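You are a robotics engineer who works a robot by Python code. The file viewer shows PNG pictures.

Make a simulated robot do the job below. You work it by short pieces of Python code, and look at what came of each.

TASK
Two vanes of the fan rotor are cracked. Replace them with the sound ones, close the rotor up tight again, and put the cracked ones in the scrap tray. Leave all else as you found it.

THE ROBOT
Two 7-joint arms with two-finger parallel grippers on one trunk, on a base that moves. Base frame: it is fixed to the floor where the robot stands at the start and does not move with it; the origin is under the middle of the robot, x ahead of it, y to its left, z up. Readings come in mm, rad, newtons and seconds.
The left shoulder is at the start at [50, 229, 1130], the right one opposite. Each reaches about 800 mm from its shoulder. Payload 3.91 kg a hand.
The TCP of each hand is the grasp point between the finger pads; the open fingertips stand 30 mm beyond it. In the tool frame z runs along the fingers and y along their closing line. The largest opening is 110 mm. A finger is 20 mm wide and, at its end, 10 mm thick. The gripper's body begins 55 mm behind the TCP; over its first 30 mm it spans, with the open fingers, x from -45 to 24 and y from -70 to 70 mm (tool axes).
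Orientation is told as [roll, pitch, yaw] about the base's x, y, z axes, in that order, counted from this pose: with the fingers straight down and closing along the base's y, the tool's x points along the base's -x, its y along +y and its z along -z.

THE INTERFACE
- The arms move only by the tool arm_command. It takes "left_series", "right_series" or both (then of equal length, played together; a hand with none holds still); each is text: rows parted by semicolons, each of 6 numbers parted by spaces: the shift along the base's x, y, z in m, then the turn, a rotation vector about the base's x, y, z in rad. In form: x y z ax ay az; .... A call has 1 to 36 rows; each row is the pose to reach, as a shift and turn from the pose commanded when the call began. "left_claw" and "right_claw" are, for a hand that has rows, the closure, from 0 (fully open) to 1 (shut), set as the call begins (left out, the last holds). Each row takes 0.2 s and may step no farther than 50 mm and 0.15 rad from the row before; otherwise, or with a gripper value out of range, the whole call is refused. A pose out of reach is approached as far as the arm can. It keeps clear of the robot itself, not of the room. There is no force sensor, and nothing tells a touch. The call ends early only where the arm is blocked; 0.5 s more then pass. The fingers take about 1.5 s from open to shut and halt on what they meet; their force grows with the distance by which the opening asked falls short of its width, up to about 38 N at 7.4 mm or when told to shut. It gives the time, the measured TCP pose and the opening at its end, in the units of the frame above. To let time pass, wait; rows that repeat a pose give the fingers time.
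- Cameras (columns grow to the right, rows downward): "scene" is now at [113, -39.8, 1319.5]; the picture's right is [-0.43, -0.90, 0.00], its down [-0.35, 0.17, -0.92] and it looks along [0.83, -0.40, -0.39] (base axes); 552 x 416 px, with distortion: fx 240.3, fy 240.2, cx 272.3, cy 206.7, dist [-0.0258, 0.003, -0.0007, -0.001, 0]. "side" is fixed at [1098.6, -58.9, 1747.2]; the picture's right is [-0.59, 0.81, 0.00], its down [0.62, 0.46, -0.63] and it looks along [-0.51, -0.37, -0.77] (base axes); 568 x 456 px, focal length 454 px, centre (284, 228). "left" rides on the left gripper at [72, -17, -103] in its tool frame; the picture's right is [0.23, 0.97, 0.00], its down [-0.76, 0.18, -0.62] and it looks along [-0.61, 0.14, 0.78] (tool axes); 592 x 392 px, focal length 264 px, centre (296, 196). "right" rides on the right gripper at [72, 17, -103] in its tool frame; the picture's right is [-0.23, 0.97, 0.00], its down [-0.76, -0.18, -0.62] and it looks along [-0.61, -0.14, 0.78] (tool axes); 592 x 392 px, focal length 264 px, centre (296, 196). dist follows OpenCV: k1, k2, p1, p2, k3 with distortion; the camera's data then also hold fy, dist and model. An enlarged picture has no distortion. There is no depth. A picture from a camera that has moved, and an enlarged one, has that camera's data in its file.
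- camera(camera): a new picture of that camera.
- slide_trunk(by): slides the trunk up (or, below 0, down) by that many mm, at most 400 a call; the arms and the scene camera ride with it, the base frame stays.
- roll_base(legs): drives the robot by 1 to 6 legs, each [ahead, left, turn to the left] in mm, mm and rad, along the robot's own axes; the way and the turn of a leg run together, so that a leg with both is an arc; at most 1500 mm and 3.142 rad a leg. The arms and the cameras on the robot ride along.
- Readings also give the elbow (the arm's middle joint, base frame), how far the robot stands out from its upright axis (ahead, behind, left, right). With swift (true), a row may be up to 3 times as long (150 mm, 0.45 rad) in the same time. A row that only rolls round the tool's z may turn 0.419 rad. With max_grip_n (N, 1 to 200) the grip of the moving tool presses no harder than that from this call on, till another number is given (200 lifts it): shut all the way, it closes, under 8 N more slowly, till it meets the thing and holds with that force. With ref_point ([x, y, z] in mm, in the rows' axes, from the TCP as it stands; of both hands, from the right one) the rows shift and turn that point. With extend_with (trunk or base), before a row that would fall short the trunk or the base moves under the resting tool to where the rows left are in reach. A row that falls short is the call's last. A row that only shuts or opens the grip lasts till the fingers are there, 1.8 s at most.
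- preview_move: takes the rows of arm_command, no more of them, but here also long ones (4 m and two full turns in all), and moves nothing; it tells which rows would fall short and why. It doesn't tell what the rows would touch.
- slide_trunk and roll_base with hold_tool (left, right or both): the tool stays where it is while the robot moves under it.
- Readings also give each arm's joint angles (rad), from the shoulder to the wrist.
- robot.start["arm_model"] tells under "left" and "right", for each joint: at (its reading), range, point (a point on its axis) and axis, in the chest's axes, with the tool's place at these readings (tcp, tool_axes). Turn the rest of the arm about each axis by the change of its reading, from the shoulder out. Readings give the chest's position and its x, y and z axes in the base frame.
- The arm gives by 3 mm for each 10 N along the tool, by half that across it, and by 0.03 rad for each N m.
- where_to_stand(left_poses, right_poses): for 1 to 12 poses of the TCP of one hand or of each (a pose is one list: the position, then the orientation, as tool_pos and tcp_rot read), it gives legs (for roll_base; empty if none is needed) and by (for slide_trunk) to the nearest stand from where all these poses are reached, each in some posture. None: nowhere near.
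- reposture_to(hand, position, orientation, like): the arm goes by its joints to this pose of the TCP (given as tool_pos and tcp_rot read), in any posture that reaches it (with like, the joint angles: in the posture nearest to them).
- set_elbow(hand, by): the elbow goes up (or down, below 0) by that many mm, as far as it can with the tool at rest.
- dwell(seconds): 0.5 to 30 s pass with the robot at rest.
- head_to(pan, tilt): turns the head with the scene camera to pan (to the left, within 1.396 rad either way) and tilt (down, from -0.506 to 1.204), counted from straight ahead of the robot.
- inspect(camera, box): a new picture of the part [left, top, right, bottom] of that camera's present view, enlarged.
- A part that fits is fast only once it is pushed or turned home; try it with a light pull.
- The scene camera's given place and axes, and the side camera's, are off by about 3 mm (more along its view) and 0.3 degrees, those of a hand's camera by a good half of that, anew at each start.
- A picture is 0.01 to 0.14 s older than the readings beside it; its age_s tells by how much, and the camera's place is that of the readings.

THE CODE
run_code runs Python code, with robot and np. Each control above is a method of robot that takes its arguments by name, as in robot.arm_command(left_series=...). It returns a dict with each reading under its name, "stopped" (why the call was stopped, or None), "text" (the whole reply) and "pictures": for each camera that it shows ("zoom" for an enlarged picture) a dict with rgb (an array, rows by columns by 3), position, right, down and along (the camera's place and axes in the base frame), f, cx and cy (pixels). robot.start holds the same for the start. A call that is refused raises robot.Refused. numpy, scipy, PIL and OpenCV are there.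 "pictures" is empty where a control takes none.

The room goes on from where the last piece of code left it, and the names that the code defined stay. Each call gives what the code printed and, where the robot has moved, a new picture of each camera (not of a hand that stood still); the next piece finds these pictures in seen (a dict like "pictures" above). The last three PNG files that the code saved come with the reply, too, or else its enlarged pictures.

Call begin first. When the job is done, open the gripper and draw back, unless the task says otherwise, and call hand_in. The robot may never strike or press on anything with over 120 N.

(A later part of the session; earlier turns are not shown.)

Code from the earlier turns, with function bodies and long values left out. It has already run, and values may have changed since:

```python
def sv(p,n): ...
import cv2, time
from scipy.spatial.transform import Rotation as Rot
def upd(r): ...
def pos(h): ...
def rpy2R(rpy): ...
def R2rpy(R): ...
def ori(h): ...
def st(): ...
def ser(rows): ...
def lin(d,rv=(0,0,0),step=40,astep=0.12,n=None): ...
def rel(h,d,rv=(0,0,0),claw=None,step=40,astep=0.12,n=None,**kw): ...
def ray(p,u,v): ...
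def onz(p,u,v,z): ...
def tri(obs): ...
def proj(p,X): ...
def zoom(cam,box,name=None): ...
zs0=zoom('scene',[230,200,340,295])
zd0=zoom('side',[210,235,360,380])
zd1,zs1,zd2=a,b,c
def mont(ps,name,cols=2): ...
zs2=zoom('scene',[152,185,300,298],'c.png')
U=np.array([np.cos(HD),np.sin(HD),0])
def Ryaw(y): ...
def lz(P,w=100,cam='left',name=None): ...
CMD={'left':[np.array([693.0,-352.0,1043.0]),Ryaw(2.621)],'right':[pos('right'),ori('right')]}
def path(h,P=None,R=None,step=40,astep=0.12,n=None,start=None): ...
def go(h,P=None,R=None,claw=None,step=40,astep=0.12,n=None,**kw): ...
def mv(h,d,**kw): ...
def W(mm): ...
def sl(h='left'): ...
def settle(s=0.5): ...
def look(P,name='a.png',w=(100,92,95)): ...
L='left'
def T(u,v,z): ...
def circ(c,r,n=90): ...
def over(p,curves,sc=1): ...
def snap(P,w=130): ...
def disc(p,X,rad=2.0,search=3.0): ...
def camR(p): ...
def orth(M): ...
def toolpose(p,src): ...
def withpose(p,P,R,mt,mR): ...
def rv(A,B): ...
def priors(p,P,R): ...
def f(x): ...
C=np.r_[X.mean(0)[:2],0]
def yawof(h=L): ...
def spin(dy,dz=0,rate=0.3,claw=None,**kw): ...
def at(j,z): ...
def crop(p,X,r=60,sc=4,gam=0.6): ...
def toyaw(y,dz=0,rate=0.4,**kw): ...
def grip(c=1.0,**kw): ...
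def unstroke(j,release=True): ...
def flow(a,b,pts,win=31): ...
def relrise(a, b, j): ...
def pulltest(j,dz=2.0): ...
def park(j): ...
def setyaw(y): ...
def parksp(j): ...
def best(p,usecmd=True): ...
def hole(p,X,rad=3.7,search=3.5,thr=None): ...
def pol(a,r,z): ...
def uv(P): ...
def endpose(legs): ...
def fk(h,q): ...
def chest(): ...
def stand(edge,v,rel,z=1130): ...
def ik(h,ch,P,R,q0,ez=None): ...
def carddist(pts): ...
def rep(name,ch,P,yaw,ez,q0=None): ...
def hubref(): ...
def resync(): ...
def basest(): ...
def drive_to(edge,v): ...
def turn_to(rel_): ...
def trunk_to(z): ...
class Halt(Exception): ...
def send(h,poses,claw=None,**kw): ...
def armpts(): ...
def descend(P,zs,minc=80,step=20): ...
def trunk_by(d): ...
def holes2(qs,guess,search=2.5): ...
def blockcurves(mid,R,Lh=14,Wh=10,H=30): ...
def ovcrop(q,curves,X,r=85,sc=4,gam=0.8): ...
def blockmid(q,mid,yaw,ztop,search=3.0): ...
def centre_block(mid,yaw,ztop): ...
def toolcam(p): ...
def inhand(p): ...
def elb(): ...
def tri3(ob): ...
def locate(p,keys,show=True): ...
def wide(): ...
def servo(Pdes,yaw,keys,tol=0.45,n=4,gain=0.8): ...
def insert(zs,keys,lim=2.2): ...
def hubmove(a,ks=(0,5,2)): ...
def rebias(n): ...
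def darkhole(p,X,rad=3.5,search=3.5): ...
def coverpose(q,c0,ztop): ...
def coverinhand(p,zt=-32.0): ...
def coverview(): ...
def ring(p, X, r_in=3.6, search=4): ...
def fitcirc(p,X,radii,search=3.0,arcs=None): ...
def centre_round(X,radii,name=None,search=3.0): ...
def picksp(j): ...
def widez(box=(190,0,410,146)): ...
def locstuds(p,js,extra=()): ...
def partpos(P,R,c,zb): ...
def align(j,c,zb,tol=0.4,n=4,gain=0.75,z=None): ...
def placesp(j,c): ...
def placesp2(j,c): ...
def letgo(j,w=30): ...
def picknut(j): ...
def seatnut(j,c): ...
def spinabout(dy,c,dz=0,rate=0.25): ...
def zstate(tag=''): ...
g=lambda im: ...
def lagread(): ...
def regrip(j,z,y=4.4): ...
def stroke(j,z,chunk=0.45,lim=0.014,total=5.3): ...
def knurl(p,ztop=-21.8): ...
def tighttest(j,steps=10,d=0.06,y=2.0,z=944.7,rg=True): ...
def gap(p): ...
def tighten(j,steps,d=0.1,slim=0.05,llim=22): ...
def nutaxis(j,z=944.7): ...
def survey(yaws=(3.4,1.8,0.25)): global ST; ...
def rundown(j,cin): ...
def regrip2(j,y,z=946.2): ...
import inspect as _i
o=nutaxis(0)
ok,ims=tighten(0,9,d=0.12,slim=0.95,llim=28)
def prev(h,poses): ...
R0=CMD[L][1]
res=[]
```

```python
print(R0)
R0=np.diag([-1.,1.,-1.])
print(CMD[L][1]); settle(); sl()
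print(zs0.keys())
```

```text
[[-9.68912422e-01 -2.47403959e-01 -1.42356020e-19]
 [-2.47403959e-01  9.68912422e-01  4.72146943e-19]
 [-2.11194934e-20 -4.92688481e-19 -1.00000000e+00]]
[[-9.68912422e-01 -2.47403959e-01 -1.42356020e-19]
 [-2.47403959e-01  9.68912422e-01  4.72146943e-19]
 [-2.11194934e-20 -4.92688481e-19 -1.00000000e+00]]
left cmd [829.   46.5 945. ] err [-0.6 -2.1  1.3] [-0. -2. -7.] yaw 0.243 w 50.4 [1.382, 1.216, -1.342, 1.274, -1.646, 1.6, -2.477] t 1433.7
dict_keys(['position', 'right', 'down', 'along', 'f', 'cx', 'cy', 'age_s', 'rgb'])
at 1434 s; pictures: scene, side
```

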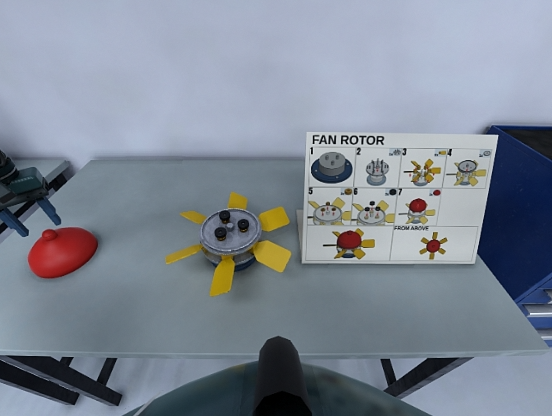

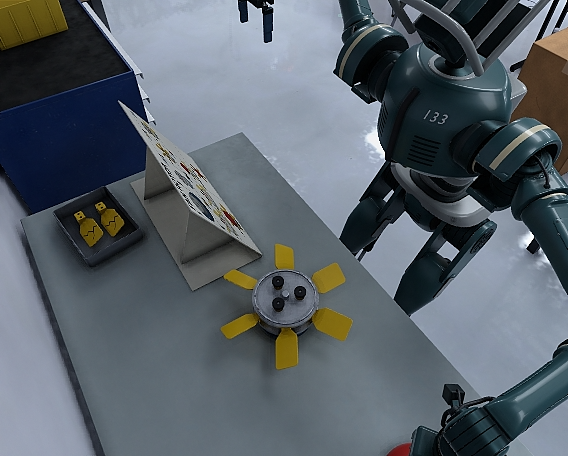

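```python
res=[]
for y in (0.25,1.8,3.39):
    toyaw(y); p=snap(np.r_[829,46.5,850],330); q=best(p)
    out=[]
    for r_ in (69,70,71,72,73):
        c,sc_=fitcirc(q,np.r_[829,46.5,824],[r_],search=2.8); out.append((round(sc_,2),r_,c.round(1)))
    print(y,max(out,key=lambda a:a[0]),q['tool'][0].round(1))
    _,r_,c=max(out,key=lambda a:a[0])
    res.append(over(q,[circ(c,r_),circ(np.r_[c[:2],890],13)]))
toyaw(0.25)
mont(res,'a.png',cols=3)
```

```text
0.25 (np.float64(3.13), 73, array([832.2,  46.9, 824. ])) [828.7  45.5 944.9]
1.8 (np.float64(3.24), 73, array([827.8,  49.7, 824. ])) [828.9  46.2 944.4]
3.39 (np.float64(3.23), 73, array([825.9,  43.3, 824. ])) [829.   46.6 944.9]
at 1440 s; pictures: scene, side, a.png
```

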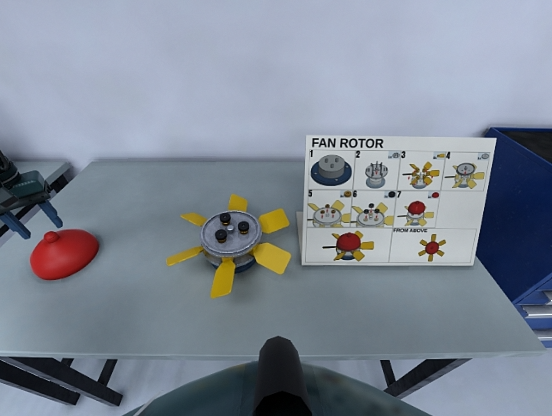

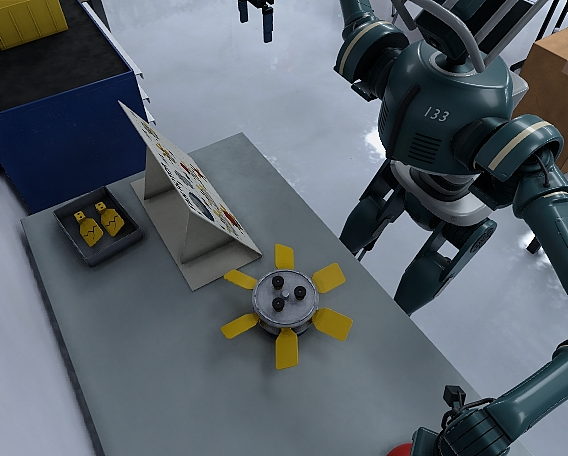

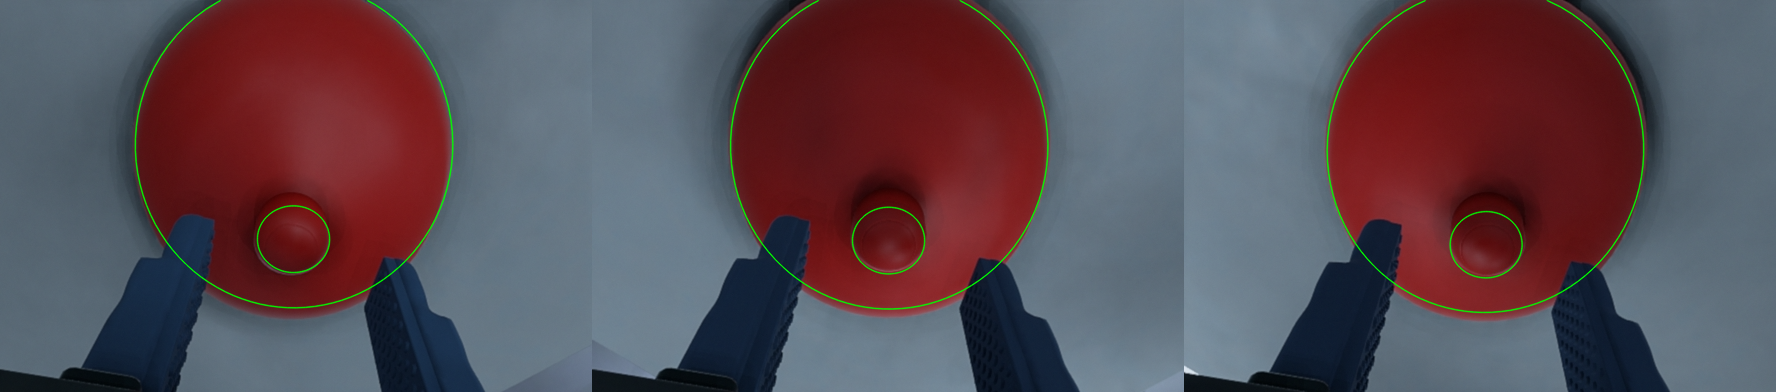

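```python
go(L,np.r_[829.0,46.2,914.0],step=10); settle(); sl()
ps=look(np.r_[829,46.5,890],None,w=(130,92,95))
grip(1.0,max_grip_n=200); settle(); sl()
ps2=look(np.r_[829,46.5,890],None,w=(130,92,95))
mont(ps[:2]+ps2[:2],'a.png',cols=2)
```

```text
left cmd [829.   46.2 914. ] err [ 0.1  0.8 -1.4] [ -3.  -4. -13.] yaw 0.237 w 50.4 [1.241, 1.206, -1.267, 1.262, -1.679, 1.525, -2.491] t 1441.3
left cmd [829.   46.2 914. ] err [-0.2  0.6  0.2] [ -3.  -4. -13.] yaw 0.237 w 24.5 [1.243, 1.206, -1.267, 1.264, -1.679, 1.527, -2.489] t 1442.5
at 1443 s; pictures: scene, left, side, a.png
```

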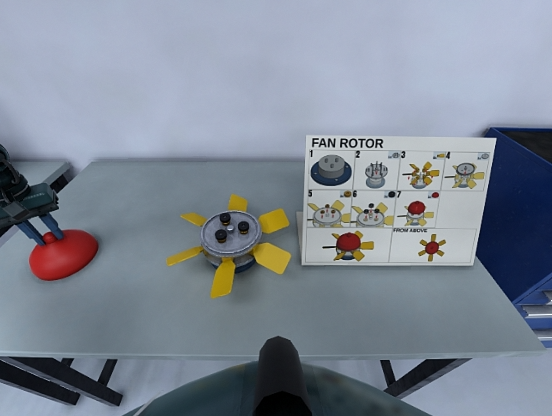

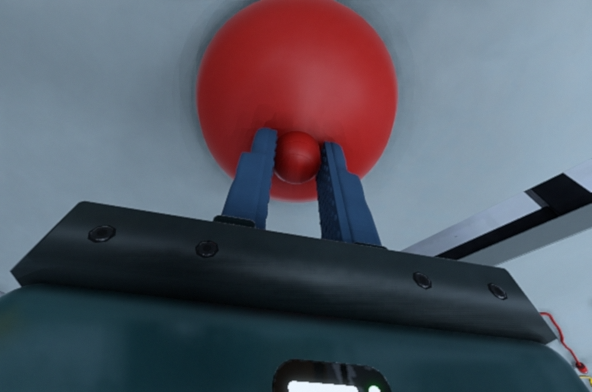

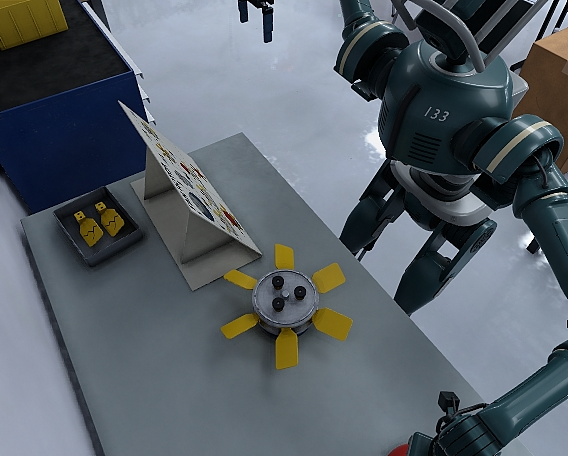

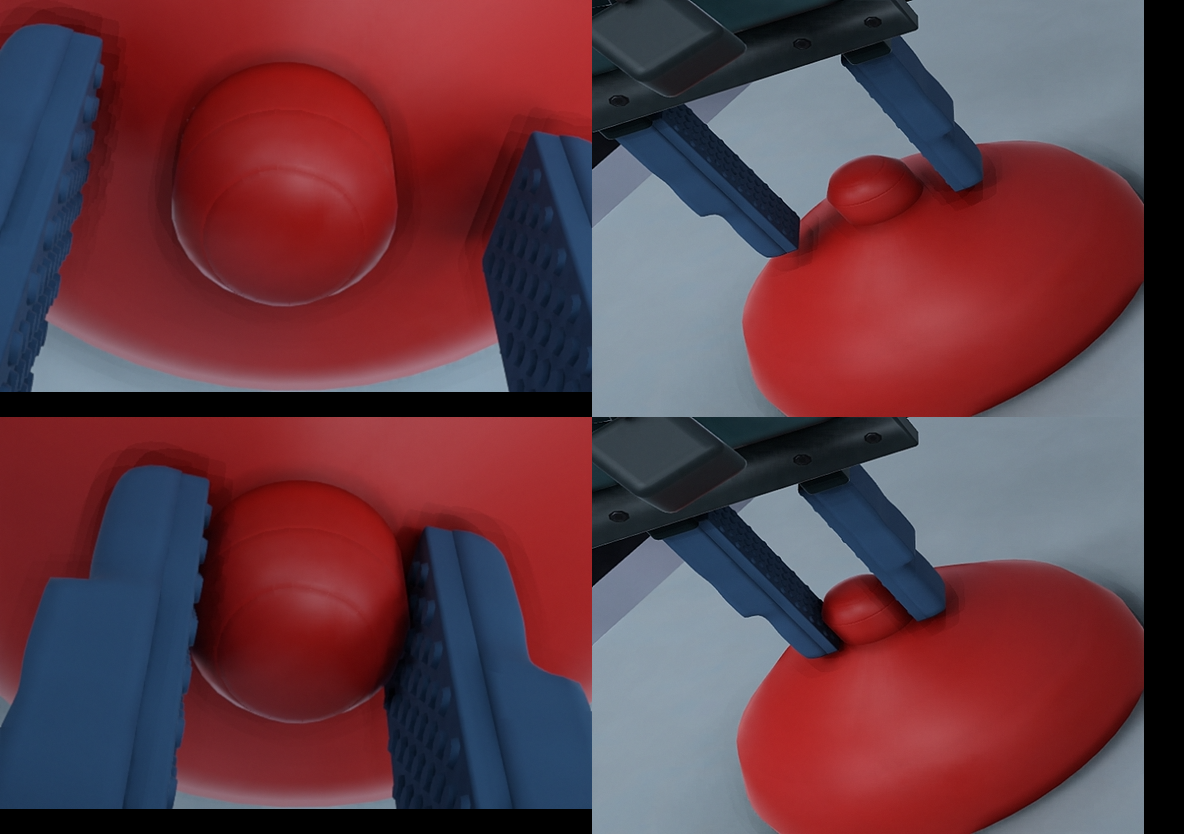

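```python
pc0=snap(np.r_[829,46.5,850],330)
mv(L,[0,0,20],step=8); mv(L,[0,0,126],step=25); 
go(L,np.r_[693.0,-350.8,1060],step=25); go(L,np.r_[693.0,-350.8,1030],step=10); settle(); sl()
pc1=snap(np.r_[693,-350.8,1030-64],330)
ps=look(np.r_[693,-350.8,930],'a.png',w=(330,100,110))
mont([pc0,pc1],'b.png',cols=2)
```

```text
left cmd [ 693.  -350.8 1030. ] err [ 0.8  1.  -1.7] [ -3.  -4. -13.] yaw 0.237 w 24.5 [1.614, 0.469, -1.428, 1.541, -1.539, 1.731, -1.454] t 1451.0
at 1452 s; pictures: scene, left, side, a.png, b.png
```

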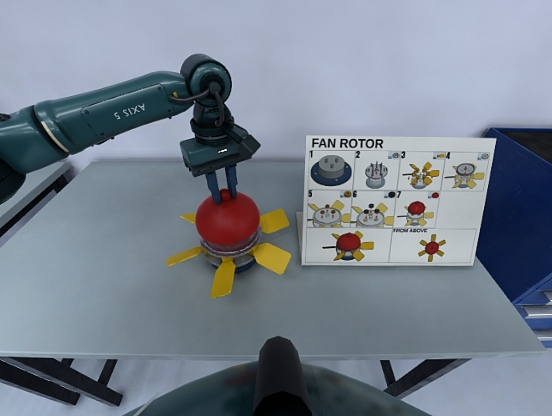

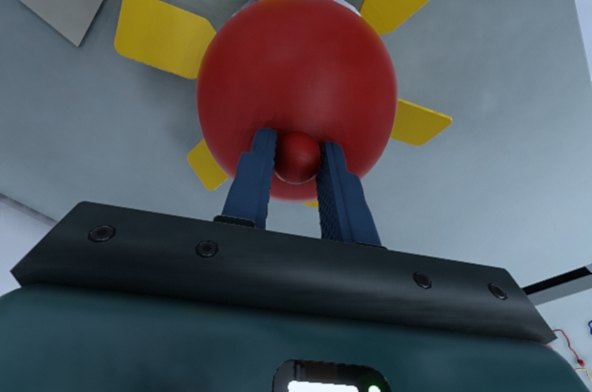

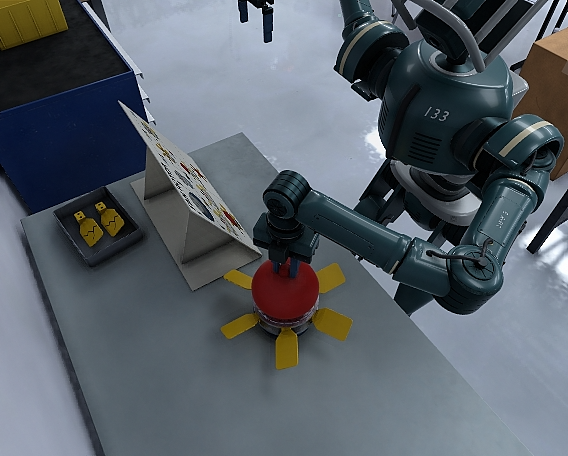

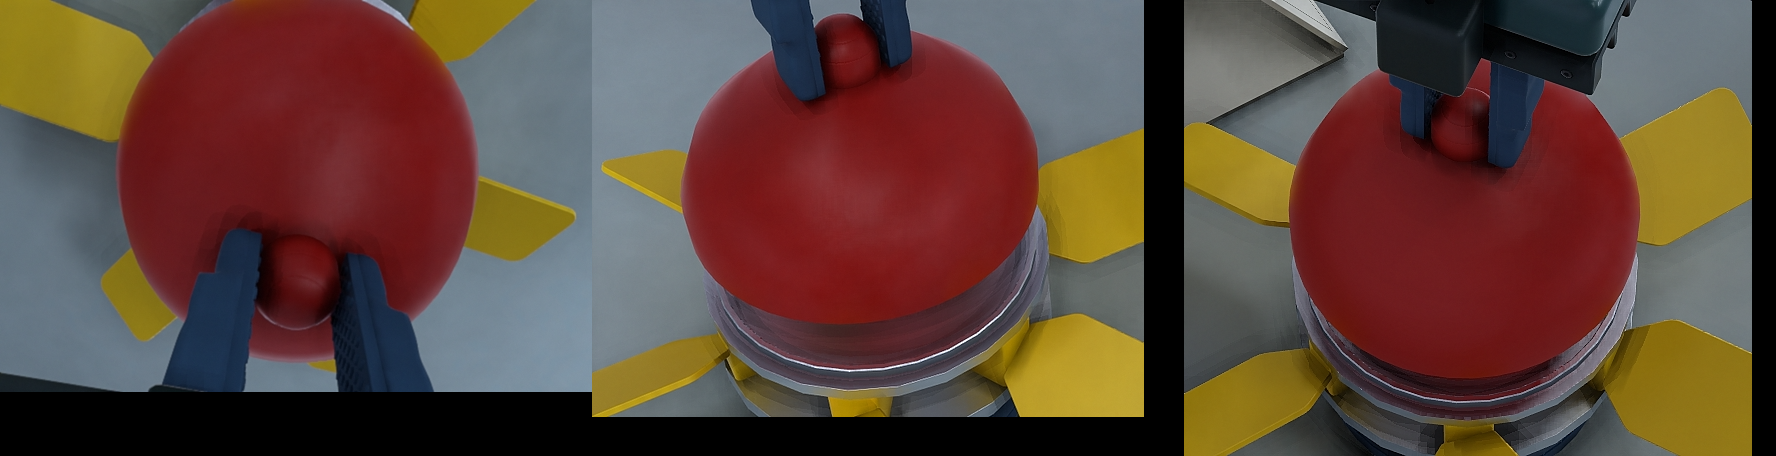

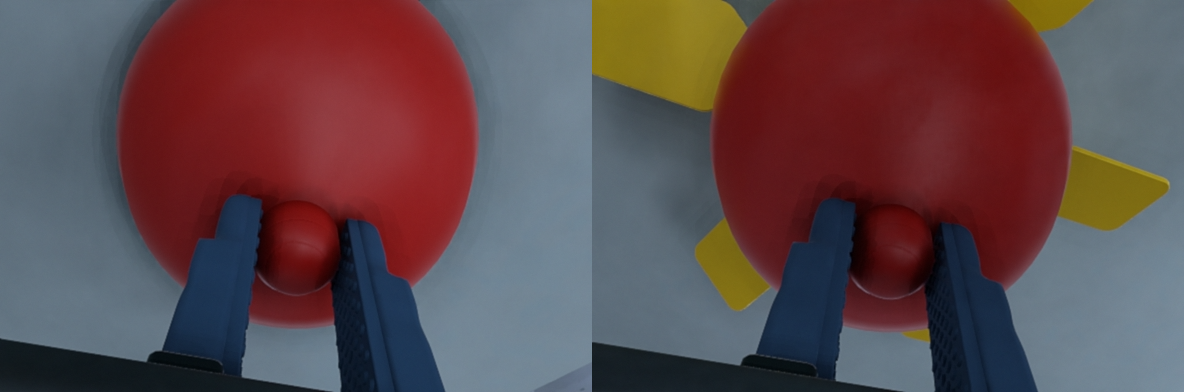

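```python
go(L,np.r_[692.8,-351.0,1006],step=6); settle(); sl()
def rays(p,uvs):
    d=np.array(p['along'])[None]+((uvs[:,0]-p['cx'])/p['f'])[:,None]*np.array(p['right'])[None]+((uvs[:,1]-p['cy'])/p['f'])[:,None]*np.array(p['down'])[None]
    return d
def capaz(p,X):
    im=p['rgb'].astype(float); R_,G_,B_=im[...,0],im[...,1],im[...,2]
    m=((R_>1.35*G_+5)&(R_>1.2*B_)&(G_<1.35*B_+10)).astype(np.uint8)
    m=cv2.morphologyEx(m,cv2.MORPH_OPEN,np.ones((3,3),np.uint8))
    n,lab,st,_=cv2.connectedComponentsWithStats(m); k=1+np.argmax(st[1:,4]); ys,xs=np.nonzero(lab==k)
    d=rays(p,np.stack([xs+.5,ys+.5],1)); o=np.array(p['position']); e=(X-o)[:2]; D=np.linalg.norm(e); e/=D; nrm=np.array([e[1],-e[0]])
    az=np.arctan2(d[:,:2]@nrm,d[:,:2]@e); a0,a1=np.sort(az)[[3,-4]]
    return round(D*(a0+a1)/2,2),round(D*np.sin((a1-a0)/2),2),nrm.round(2)
X=np.r_[693,-350.8,905]
def capview():
    ps=[lz(np.r_[693,-350.8,915],92,'scene'),lz(np.r_[693,-350.8,915],100,'side')]
    for p in ps: print(capaz(p,X))
    return ps
pa=capview()
for nm in ('zs0','zd0','zd1','zs1','zd2','zs2'):
    try: print(nm,capaz(globals()[nm],X),np.round(globals()[nm]['position']))
    except Exception as e: print(nm,e)
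mont(pa,'a.png',cols=2)
mont([zs0,zd0,zd1,zs1,zd2,zs2],'b.png',cols=3)
```

```text
left cmd [ 692.8 -351.  1006. ] err [ 0.8  0.4 -0.6] [ -3.  -4. -13.] yaw 0.237 w 24.5 [1.574, 0.471, -1.449, 1.555, -1.573, 1.691, -1.449] t 1453.4
(np.float64(1.42), np.float64(68.76), array([-0.12, -0.99]))
(np.float64(-2.84), np.float64(69.6), array([-0.58,  0.81]))
zs0 (np.float64(1.58), np.float64(70.0), array([-0.47, -0.88])) [ 113.  -40. 1320.]
zd0 (np.float64(-1.51), np.float64(69.37), array([-0.58,  0.81])) [1099.  -59. 1747.]
zd1 attempt to get argmax of an empty sequence
zs1 (np.float64(1.53), np.float64(70.07), array([-0.47, -0.88])) [ 113.  -40. 1318.]
zd2 (np.float64(-51.68), np.float64(19.28), array([-0.58,  0.81])) [1099.  -59. 1747.]
zs2 (np.float64(1.54), np.float64(69.93), array([-0.1 , -0.99])) [ 305. -311. 1292.]
at 1453 s; pictures: scene, left, side, a.png, b.png
```

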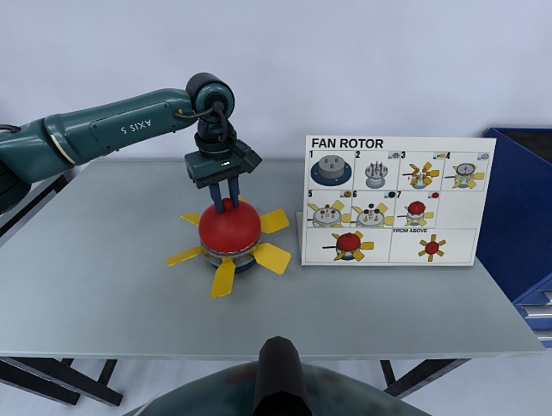

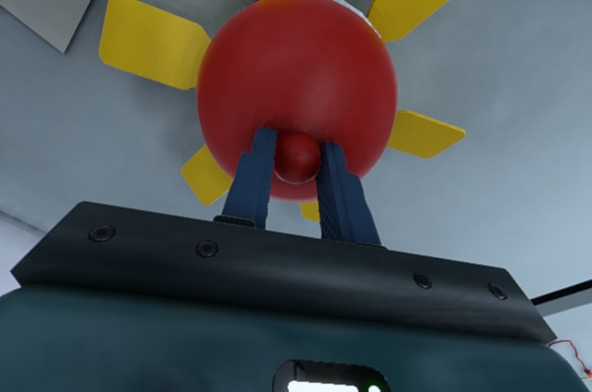

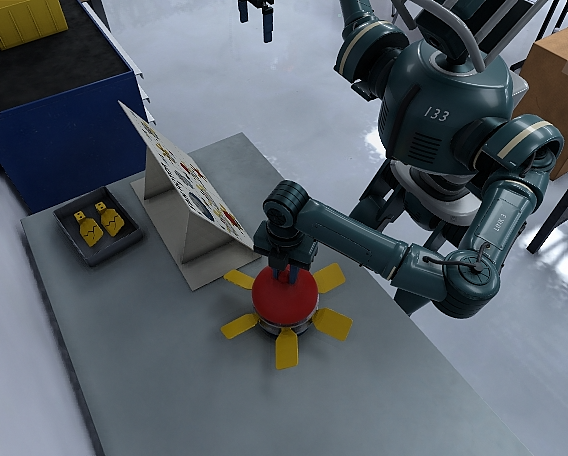

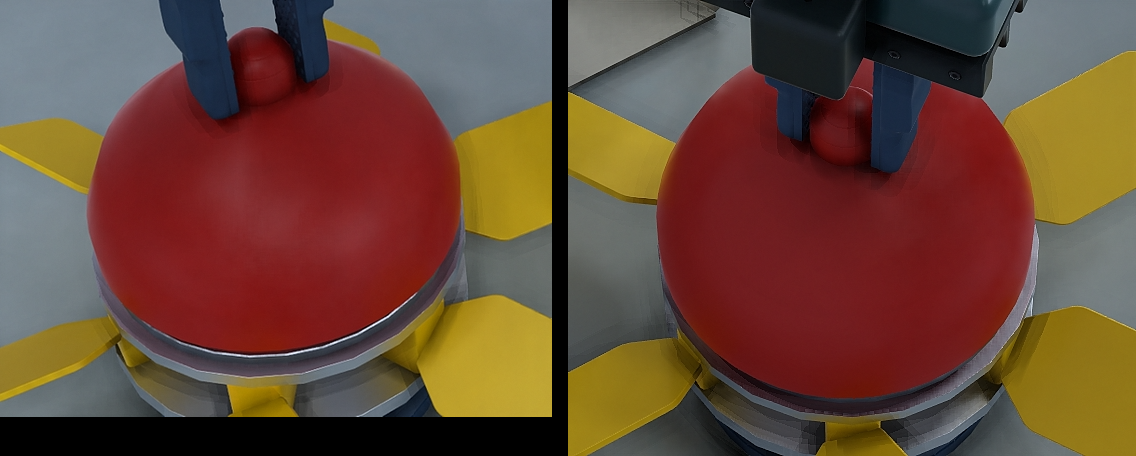

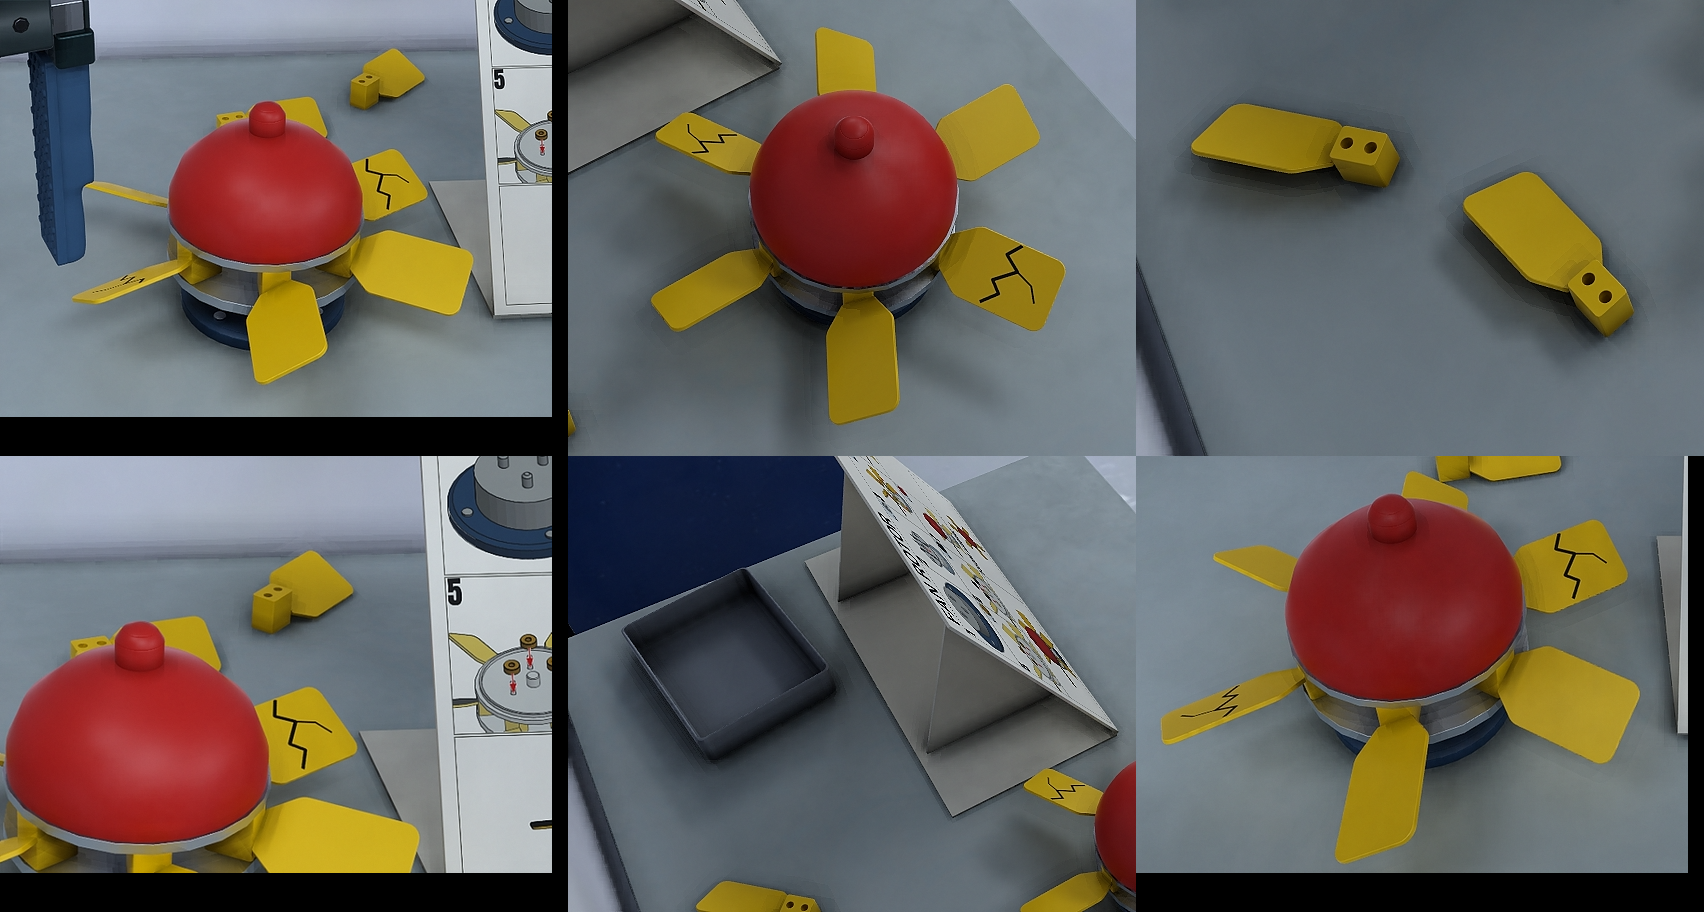

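```python
go(L,np.r_[691.2,-350.9,1002.5],step=4); settle(); sl()
pa=capview()
pb=[lz(np.r_[693,-350.8,901]+70*np.r_[-U[:2],0],50,'scene'),lz(np.r_[693+57,-350.8+41,901],50,'side')]
mont(pa+pb,'a.png',cols=2)
```

```text
left cmd [ 691.2 -350.9 1002.5] err [ 0.1 -0.8 -0.9] [ -3.  -4. -13.] yaw 0.237 w 24.5 [1.567, 0.475, -1.452, 1.562, -1.578, 1.686, -1.445] t 1454.6
(np.float64(1.57), np.float64(69.43), array([-0.12, -0.99]))
(np.float64(-1.72), np.float64(69.46), array([-0.58,  0.81]))
at 1455 s; pictures: scene, left, side, a.png
```

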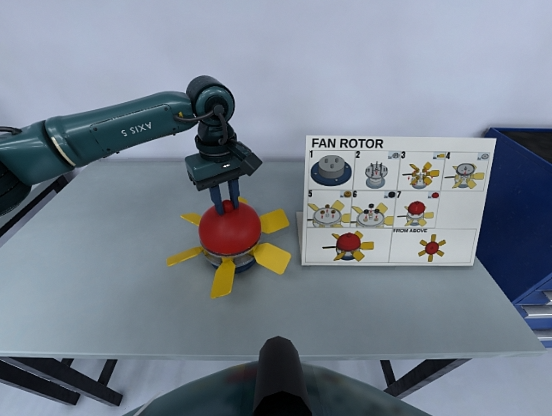

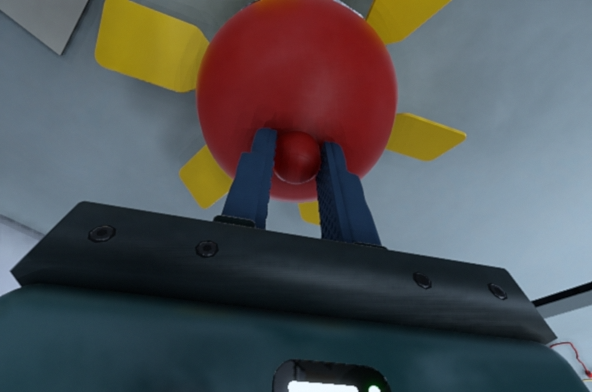

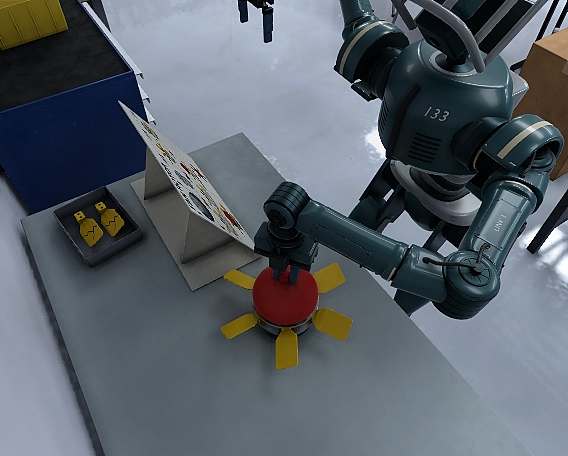

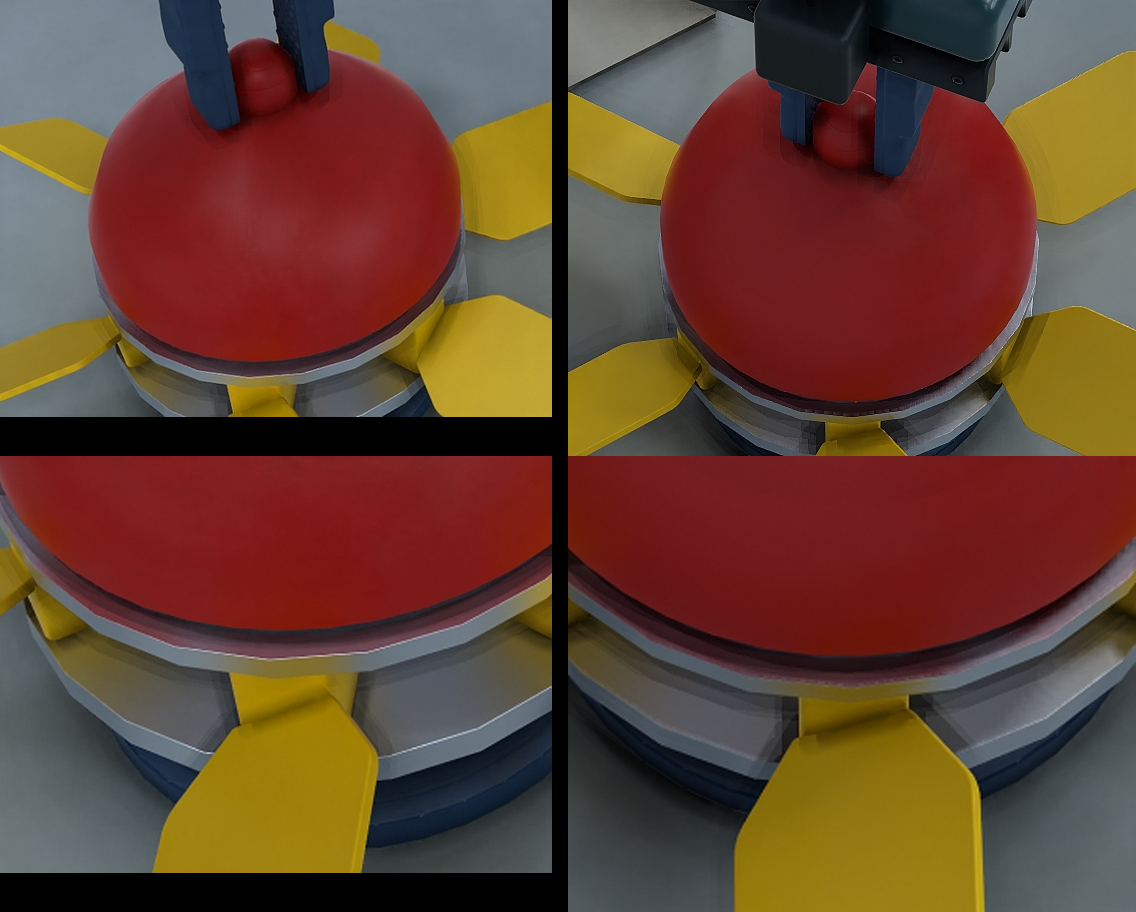

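```python
ims=[]
for zc in (999.5,997,995):
    go(L,np.r_[691.2,-350.9,zc],step=1.5); settle(); sl()
    pa=capview()
    pb=[lz(np.r_[693,-350.8,901]+70*np.r_[-U[:2],0],70,'scene'),lz(np.r_[693+57,-350.8+41,901],80,'side')]
    ims+=pb
    if pos(L)[2]-zc>2.0: print('held up'); break
mont(ims,'a.png',cols=2)
```

```text
left cmd [ 691.2 -350.9  999.5] err [ 0.5 -0.2  0.1] [ -3.  -4. -13.] yaw 0.237 w 24.5 [1.564, 0.475, -1.454, 1.562, -1.581, 1.682, -1.445] t 1455.7
(np.float64(1.79), np.float64(69.65), array([-0.12, -0.99]))
(np.float64(-1.77), np.float64(69.48), array([-0.58,  0.81]))
left cmd [ 691.2 -350.9  997. ] err [ 0.7  1.8 -2.7] [ -3.  -4. -13.] yaw 0.237 w 24.5 [1.559, 0.476, -1.456, 1.564, -1.585, 1.677, -1.447] t 1457.0
(np.float64(1.27), np.float64(69.72), array([-0.12, -0.99]))
(np.float64(-1.5), np.float64(69.58), array([-0.58,  0.81]))
left cmd [ 691.2 -350.9  995. ] err [ 0.2  0.9 -0.7] [ -3.  -4. -13.] yaw 0.237 w 24.5 [1.557, 0.476, -1.457, 1.564, -1.588, 1.674, -1.447] t 1458.1
(np.float64(1.48), np.float64(69.77), array([-0.12, -0.99]))
(np.float64(-1.66), np.float64(69.57), array([-0.58,  0.81]))
at 1458 s; pictures: scene, left, side, a.png
```

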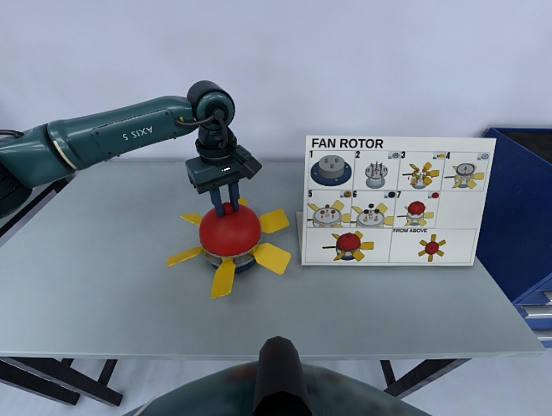

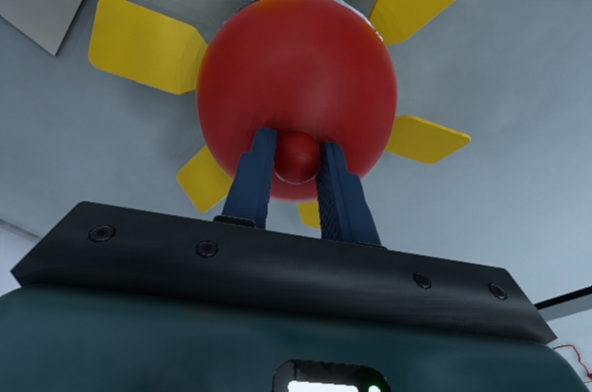

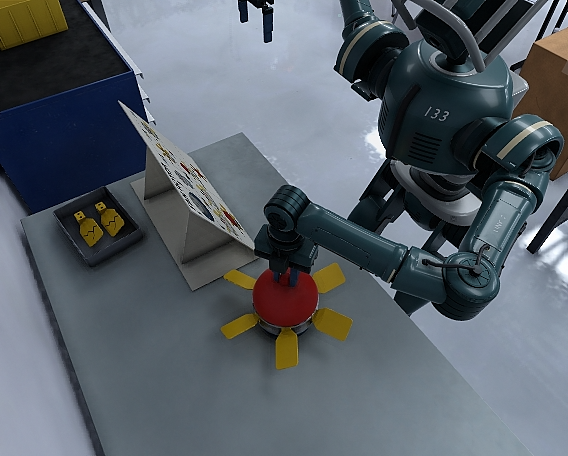

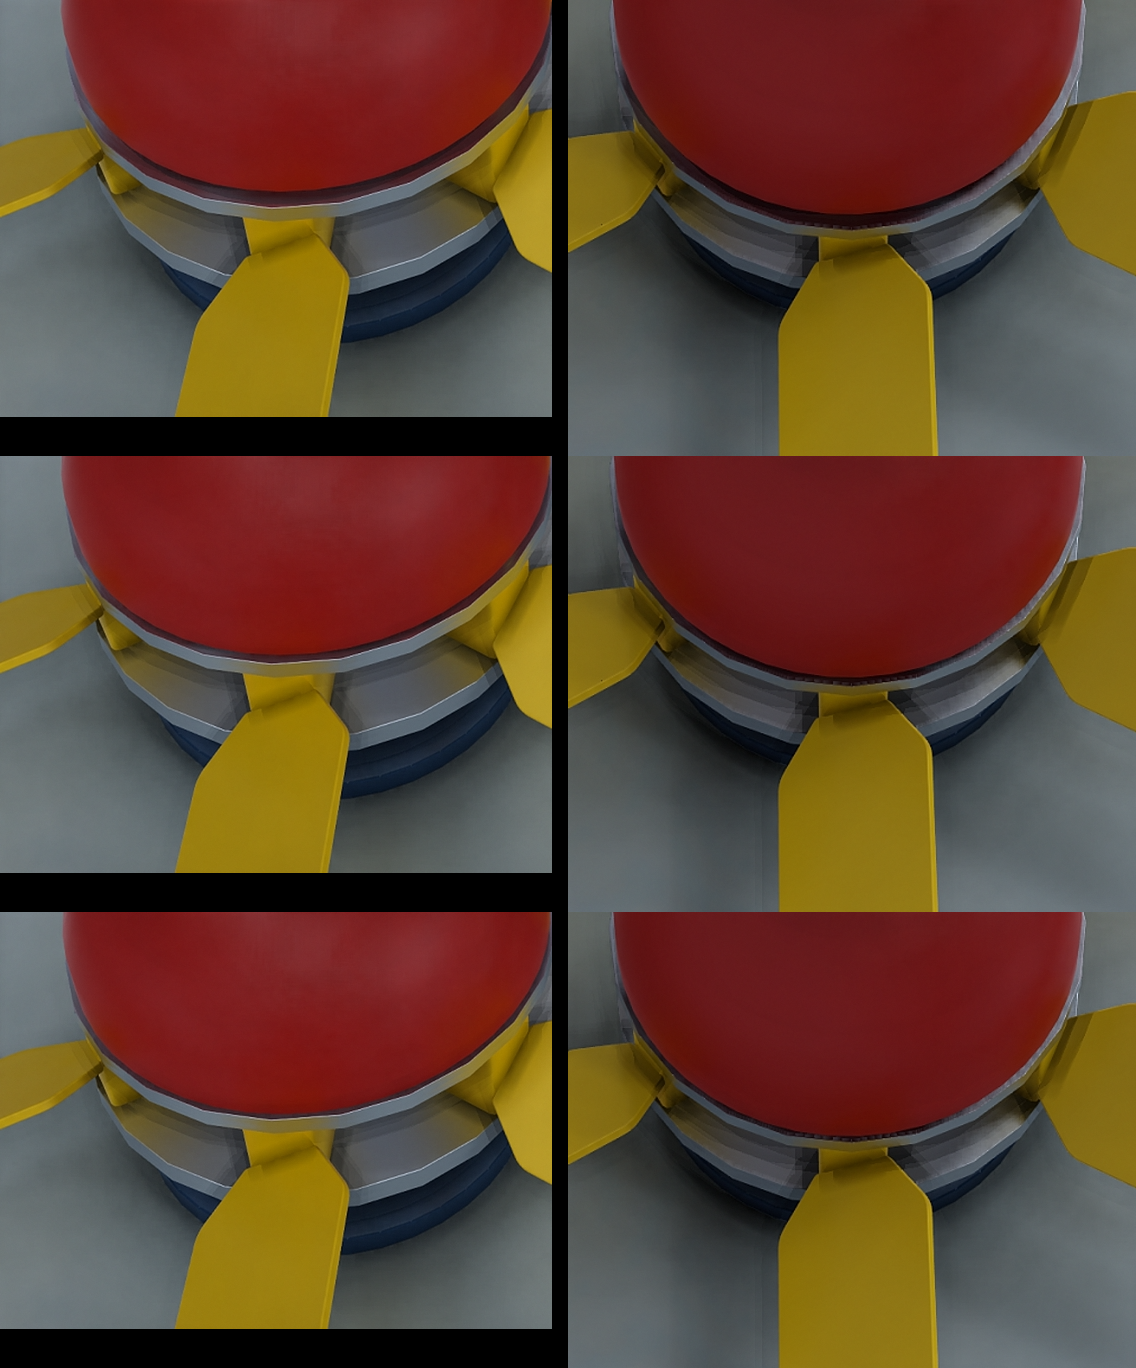

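```python
ims=[]
for zc in (993,991,989.5):
    go(L,np.r_[691.2,-350.9,zc],step=1.0); settle(); sl()
    pa=capview()
    pb=[lz(np.r_[693,-350.8,901]+70*np.r_[-U[:2],0],70,'scene'),lz(np.r_[693+57,-350.8+41,901],80,'side')]
    ims+=pb
mont(ims,'a.png',cols=2)
```

```text
left cmd [ 691.2 -350.9  993. ] err [0.2 0.9 1.3] [ -3.  -4. -13.] yaw 0.237 w 24.5 [1.557, 0.476, -1.457, 1.562, -1.588, 1.674, -1.447] t 1459.3
(np.float64(1.41), np.float64(69.73), array([-0.12, -0.99]))
(np.float64(-1.67), np.float64(69.58), array([-0.58,  0.81]))
left cmd [ 691.2 -350.9  991. ] err [0.1 1.  3.3] [ -3.  -4. -13.] yaw 0.237 w 24.5 [1.557, 0.476, -1.457, 1.564, -1.588, 1.674, -1.447] t 1460.3
(np.float64(1.47), np.float64(69.79), array([-0.12, -0.99]))
(np.float64(-1.66), np.float64(69.59), array([-0.58,  0.81]))
left cmd [ 691.2 -350.9  989.5] err [0.1 1.  4.8] [ -3.  -4. -13.] yaw 0.237 w 24.5 [1.555, 0.476, -1.457, 1.564, -1.59, 1.674, -1.447] t 1461.4
(np.float64(1.43), np.float64(69.79), array([-0.12, -0.99]))
(np.float64(-1.64), np.float64(69.59), array([-0.58,  0.81]))
at 1461 s; pictures: scene, side, a.png
```

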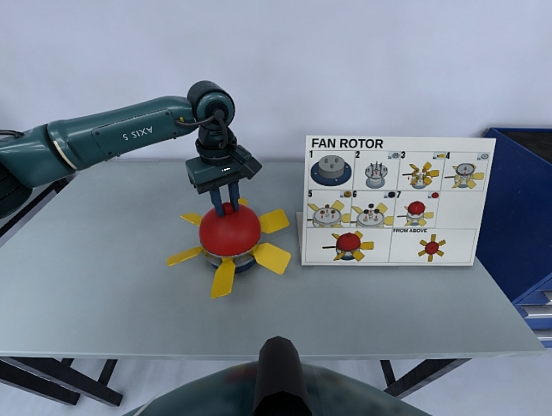

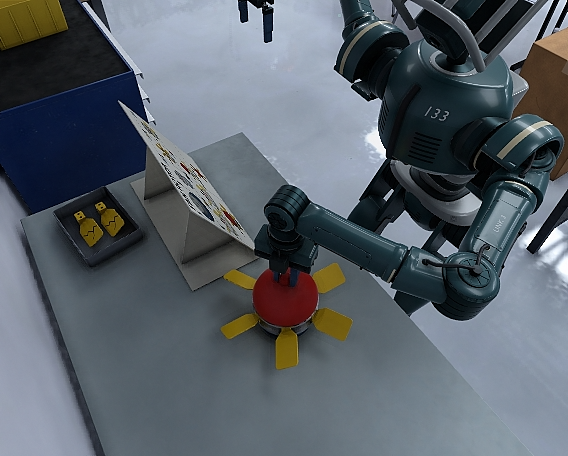

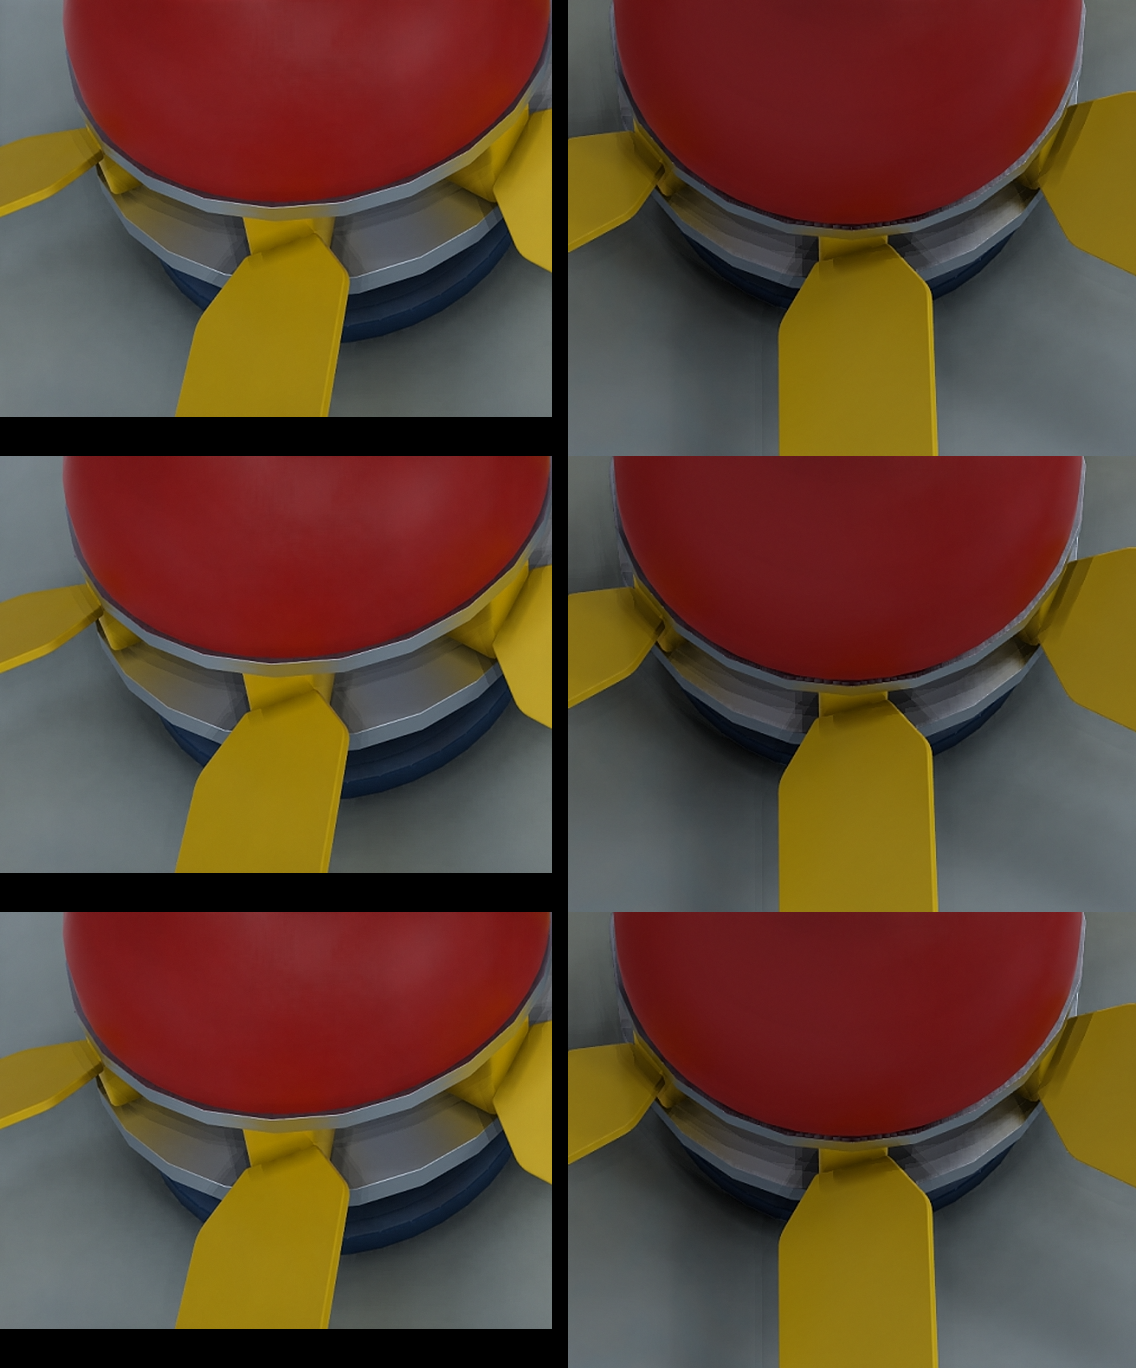

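```python
go(L,np.r_[691.2,-350.9,994.5],step=2.5); grip(W(55)); mv(L,[0,0,30],step=10); mv(L,[0,0,90],step=30)
P=T(-60,250,1115); print(P)
go(L,P,claw=0.0); settle(1.0); sl()
def samezoom(cam,ref):
    p=robot.camera(camera=cam)['pictures'][cam]
    H,W_=ref['rgb'].shape[:2]
    cs=rays(ref,np.array([[0,0],[W_,H]],float)); q=proj(p,np.array(p['position'])+cs*1000)
    return zoom(cam,[q[0,0],q[0,1],q[1,0],q[1,1]])
n0=samezoom('side',zd0); n2=samezoom('side',zd2)
print(zd0['f'],zd0['cx'],zd0['cy'],n0['f'],n0['cx'],n0['cy'])
print(capaz(n0,X),capaz(zd0,X))
def warp(p,ref):
    K=lambda a:np.array([[a['f'],0,a['cx']-.5],[0,a['f'],a['cy']-.5],[0,0,1]])
    Rm=lambda a:np.array([a['right'],a['down'],a['along']])
    Hh=K(ref)@Rm(ref)@np.linalg.inv(Rm(p))@np.linalg.inv(K(p))
    return cv2.warpPerspective(p['rgb'],Hh,ref['rgb'].shape[1::-1],flags=cv2.INTER_CUBIC)
w0=warp(n0,zd0); w2=warp(n2,zd2)
df=lambda a,b:np.clip(128+2*(a.astype(int)-b.astype(int)),0,255).astype(np.uint8)
mont([zd0['rgb'],w0,df(w0,zd0['rgb']),zd2['rgb'],w2,df(w2,zd2['rgb'])],'a.png',cols=3)
mont([lz(np.r_[693,-350.8,900],170,'scene'),lz(np.r_[693,-350.8,915],92,'scene')],'b.png',cols=2)
```

```text
[ 729.43961486  -96.40127167 1115.        ]
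left cmd [ 729.4  -96.4 1115. ] err [-0.4  0.1 -0.7] [ -2.  -1. -12.] yaw 0.238 w 110.0 [1.824, 1.127, -1.436, 1.726, -1.4, 1.909, -1.895] t 1467.8
1428.6 280.9 -22.0 1428.6 280.9 -22.0
(np.float64(-1.73), np.float64(69.54), array([-0.58,  0.81])) (np.float64(-1.51), np.float64(69.37), array([-0.58,  0.81]))
at 1468 s; pictures: scene, left, side, a.png, b.png
```

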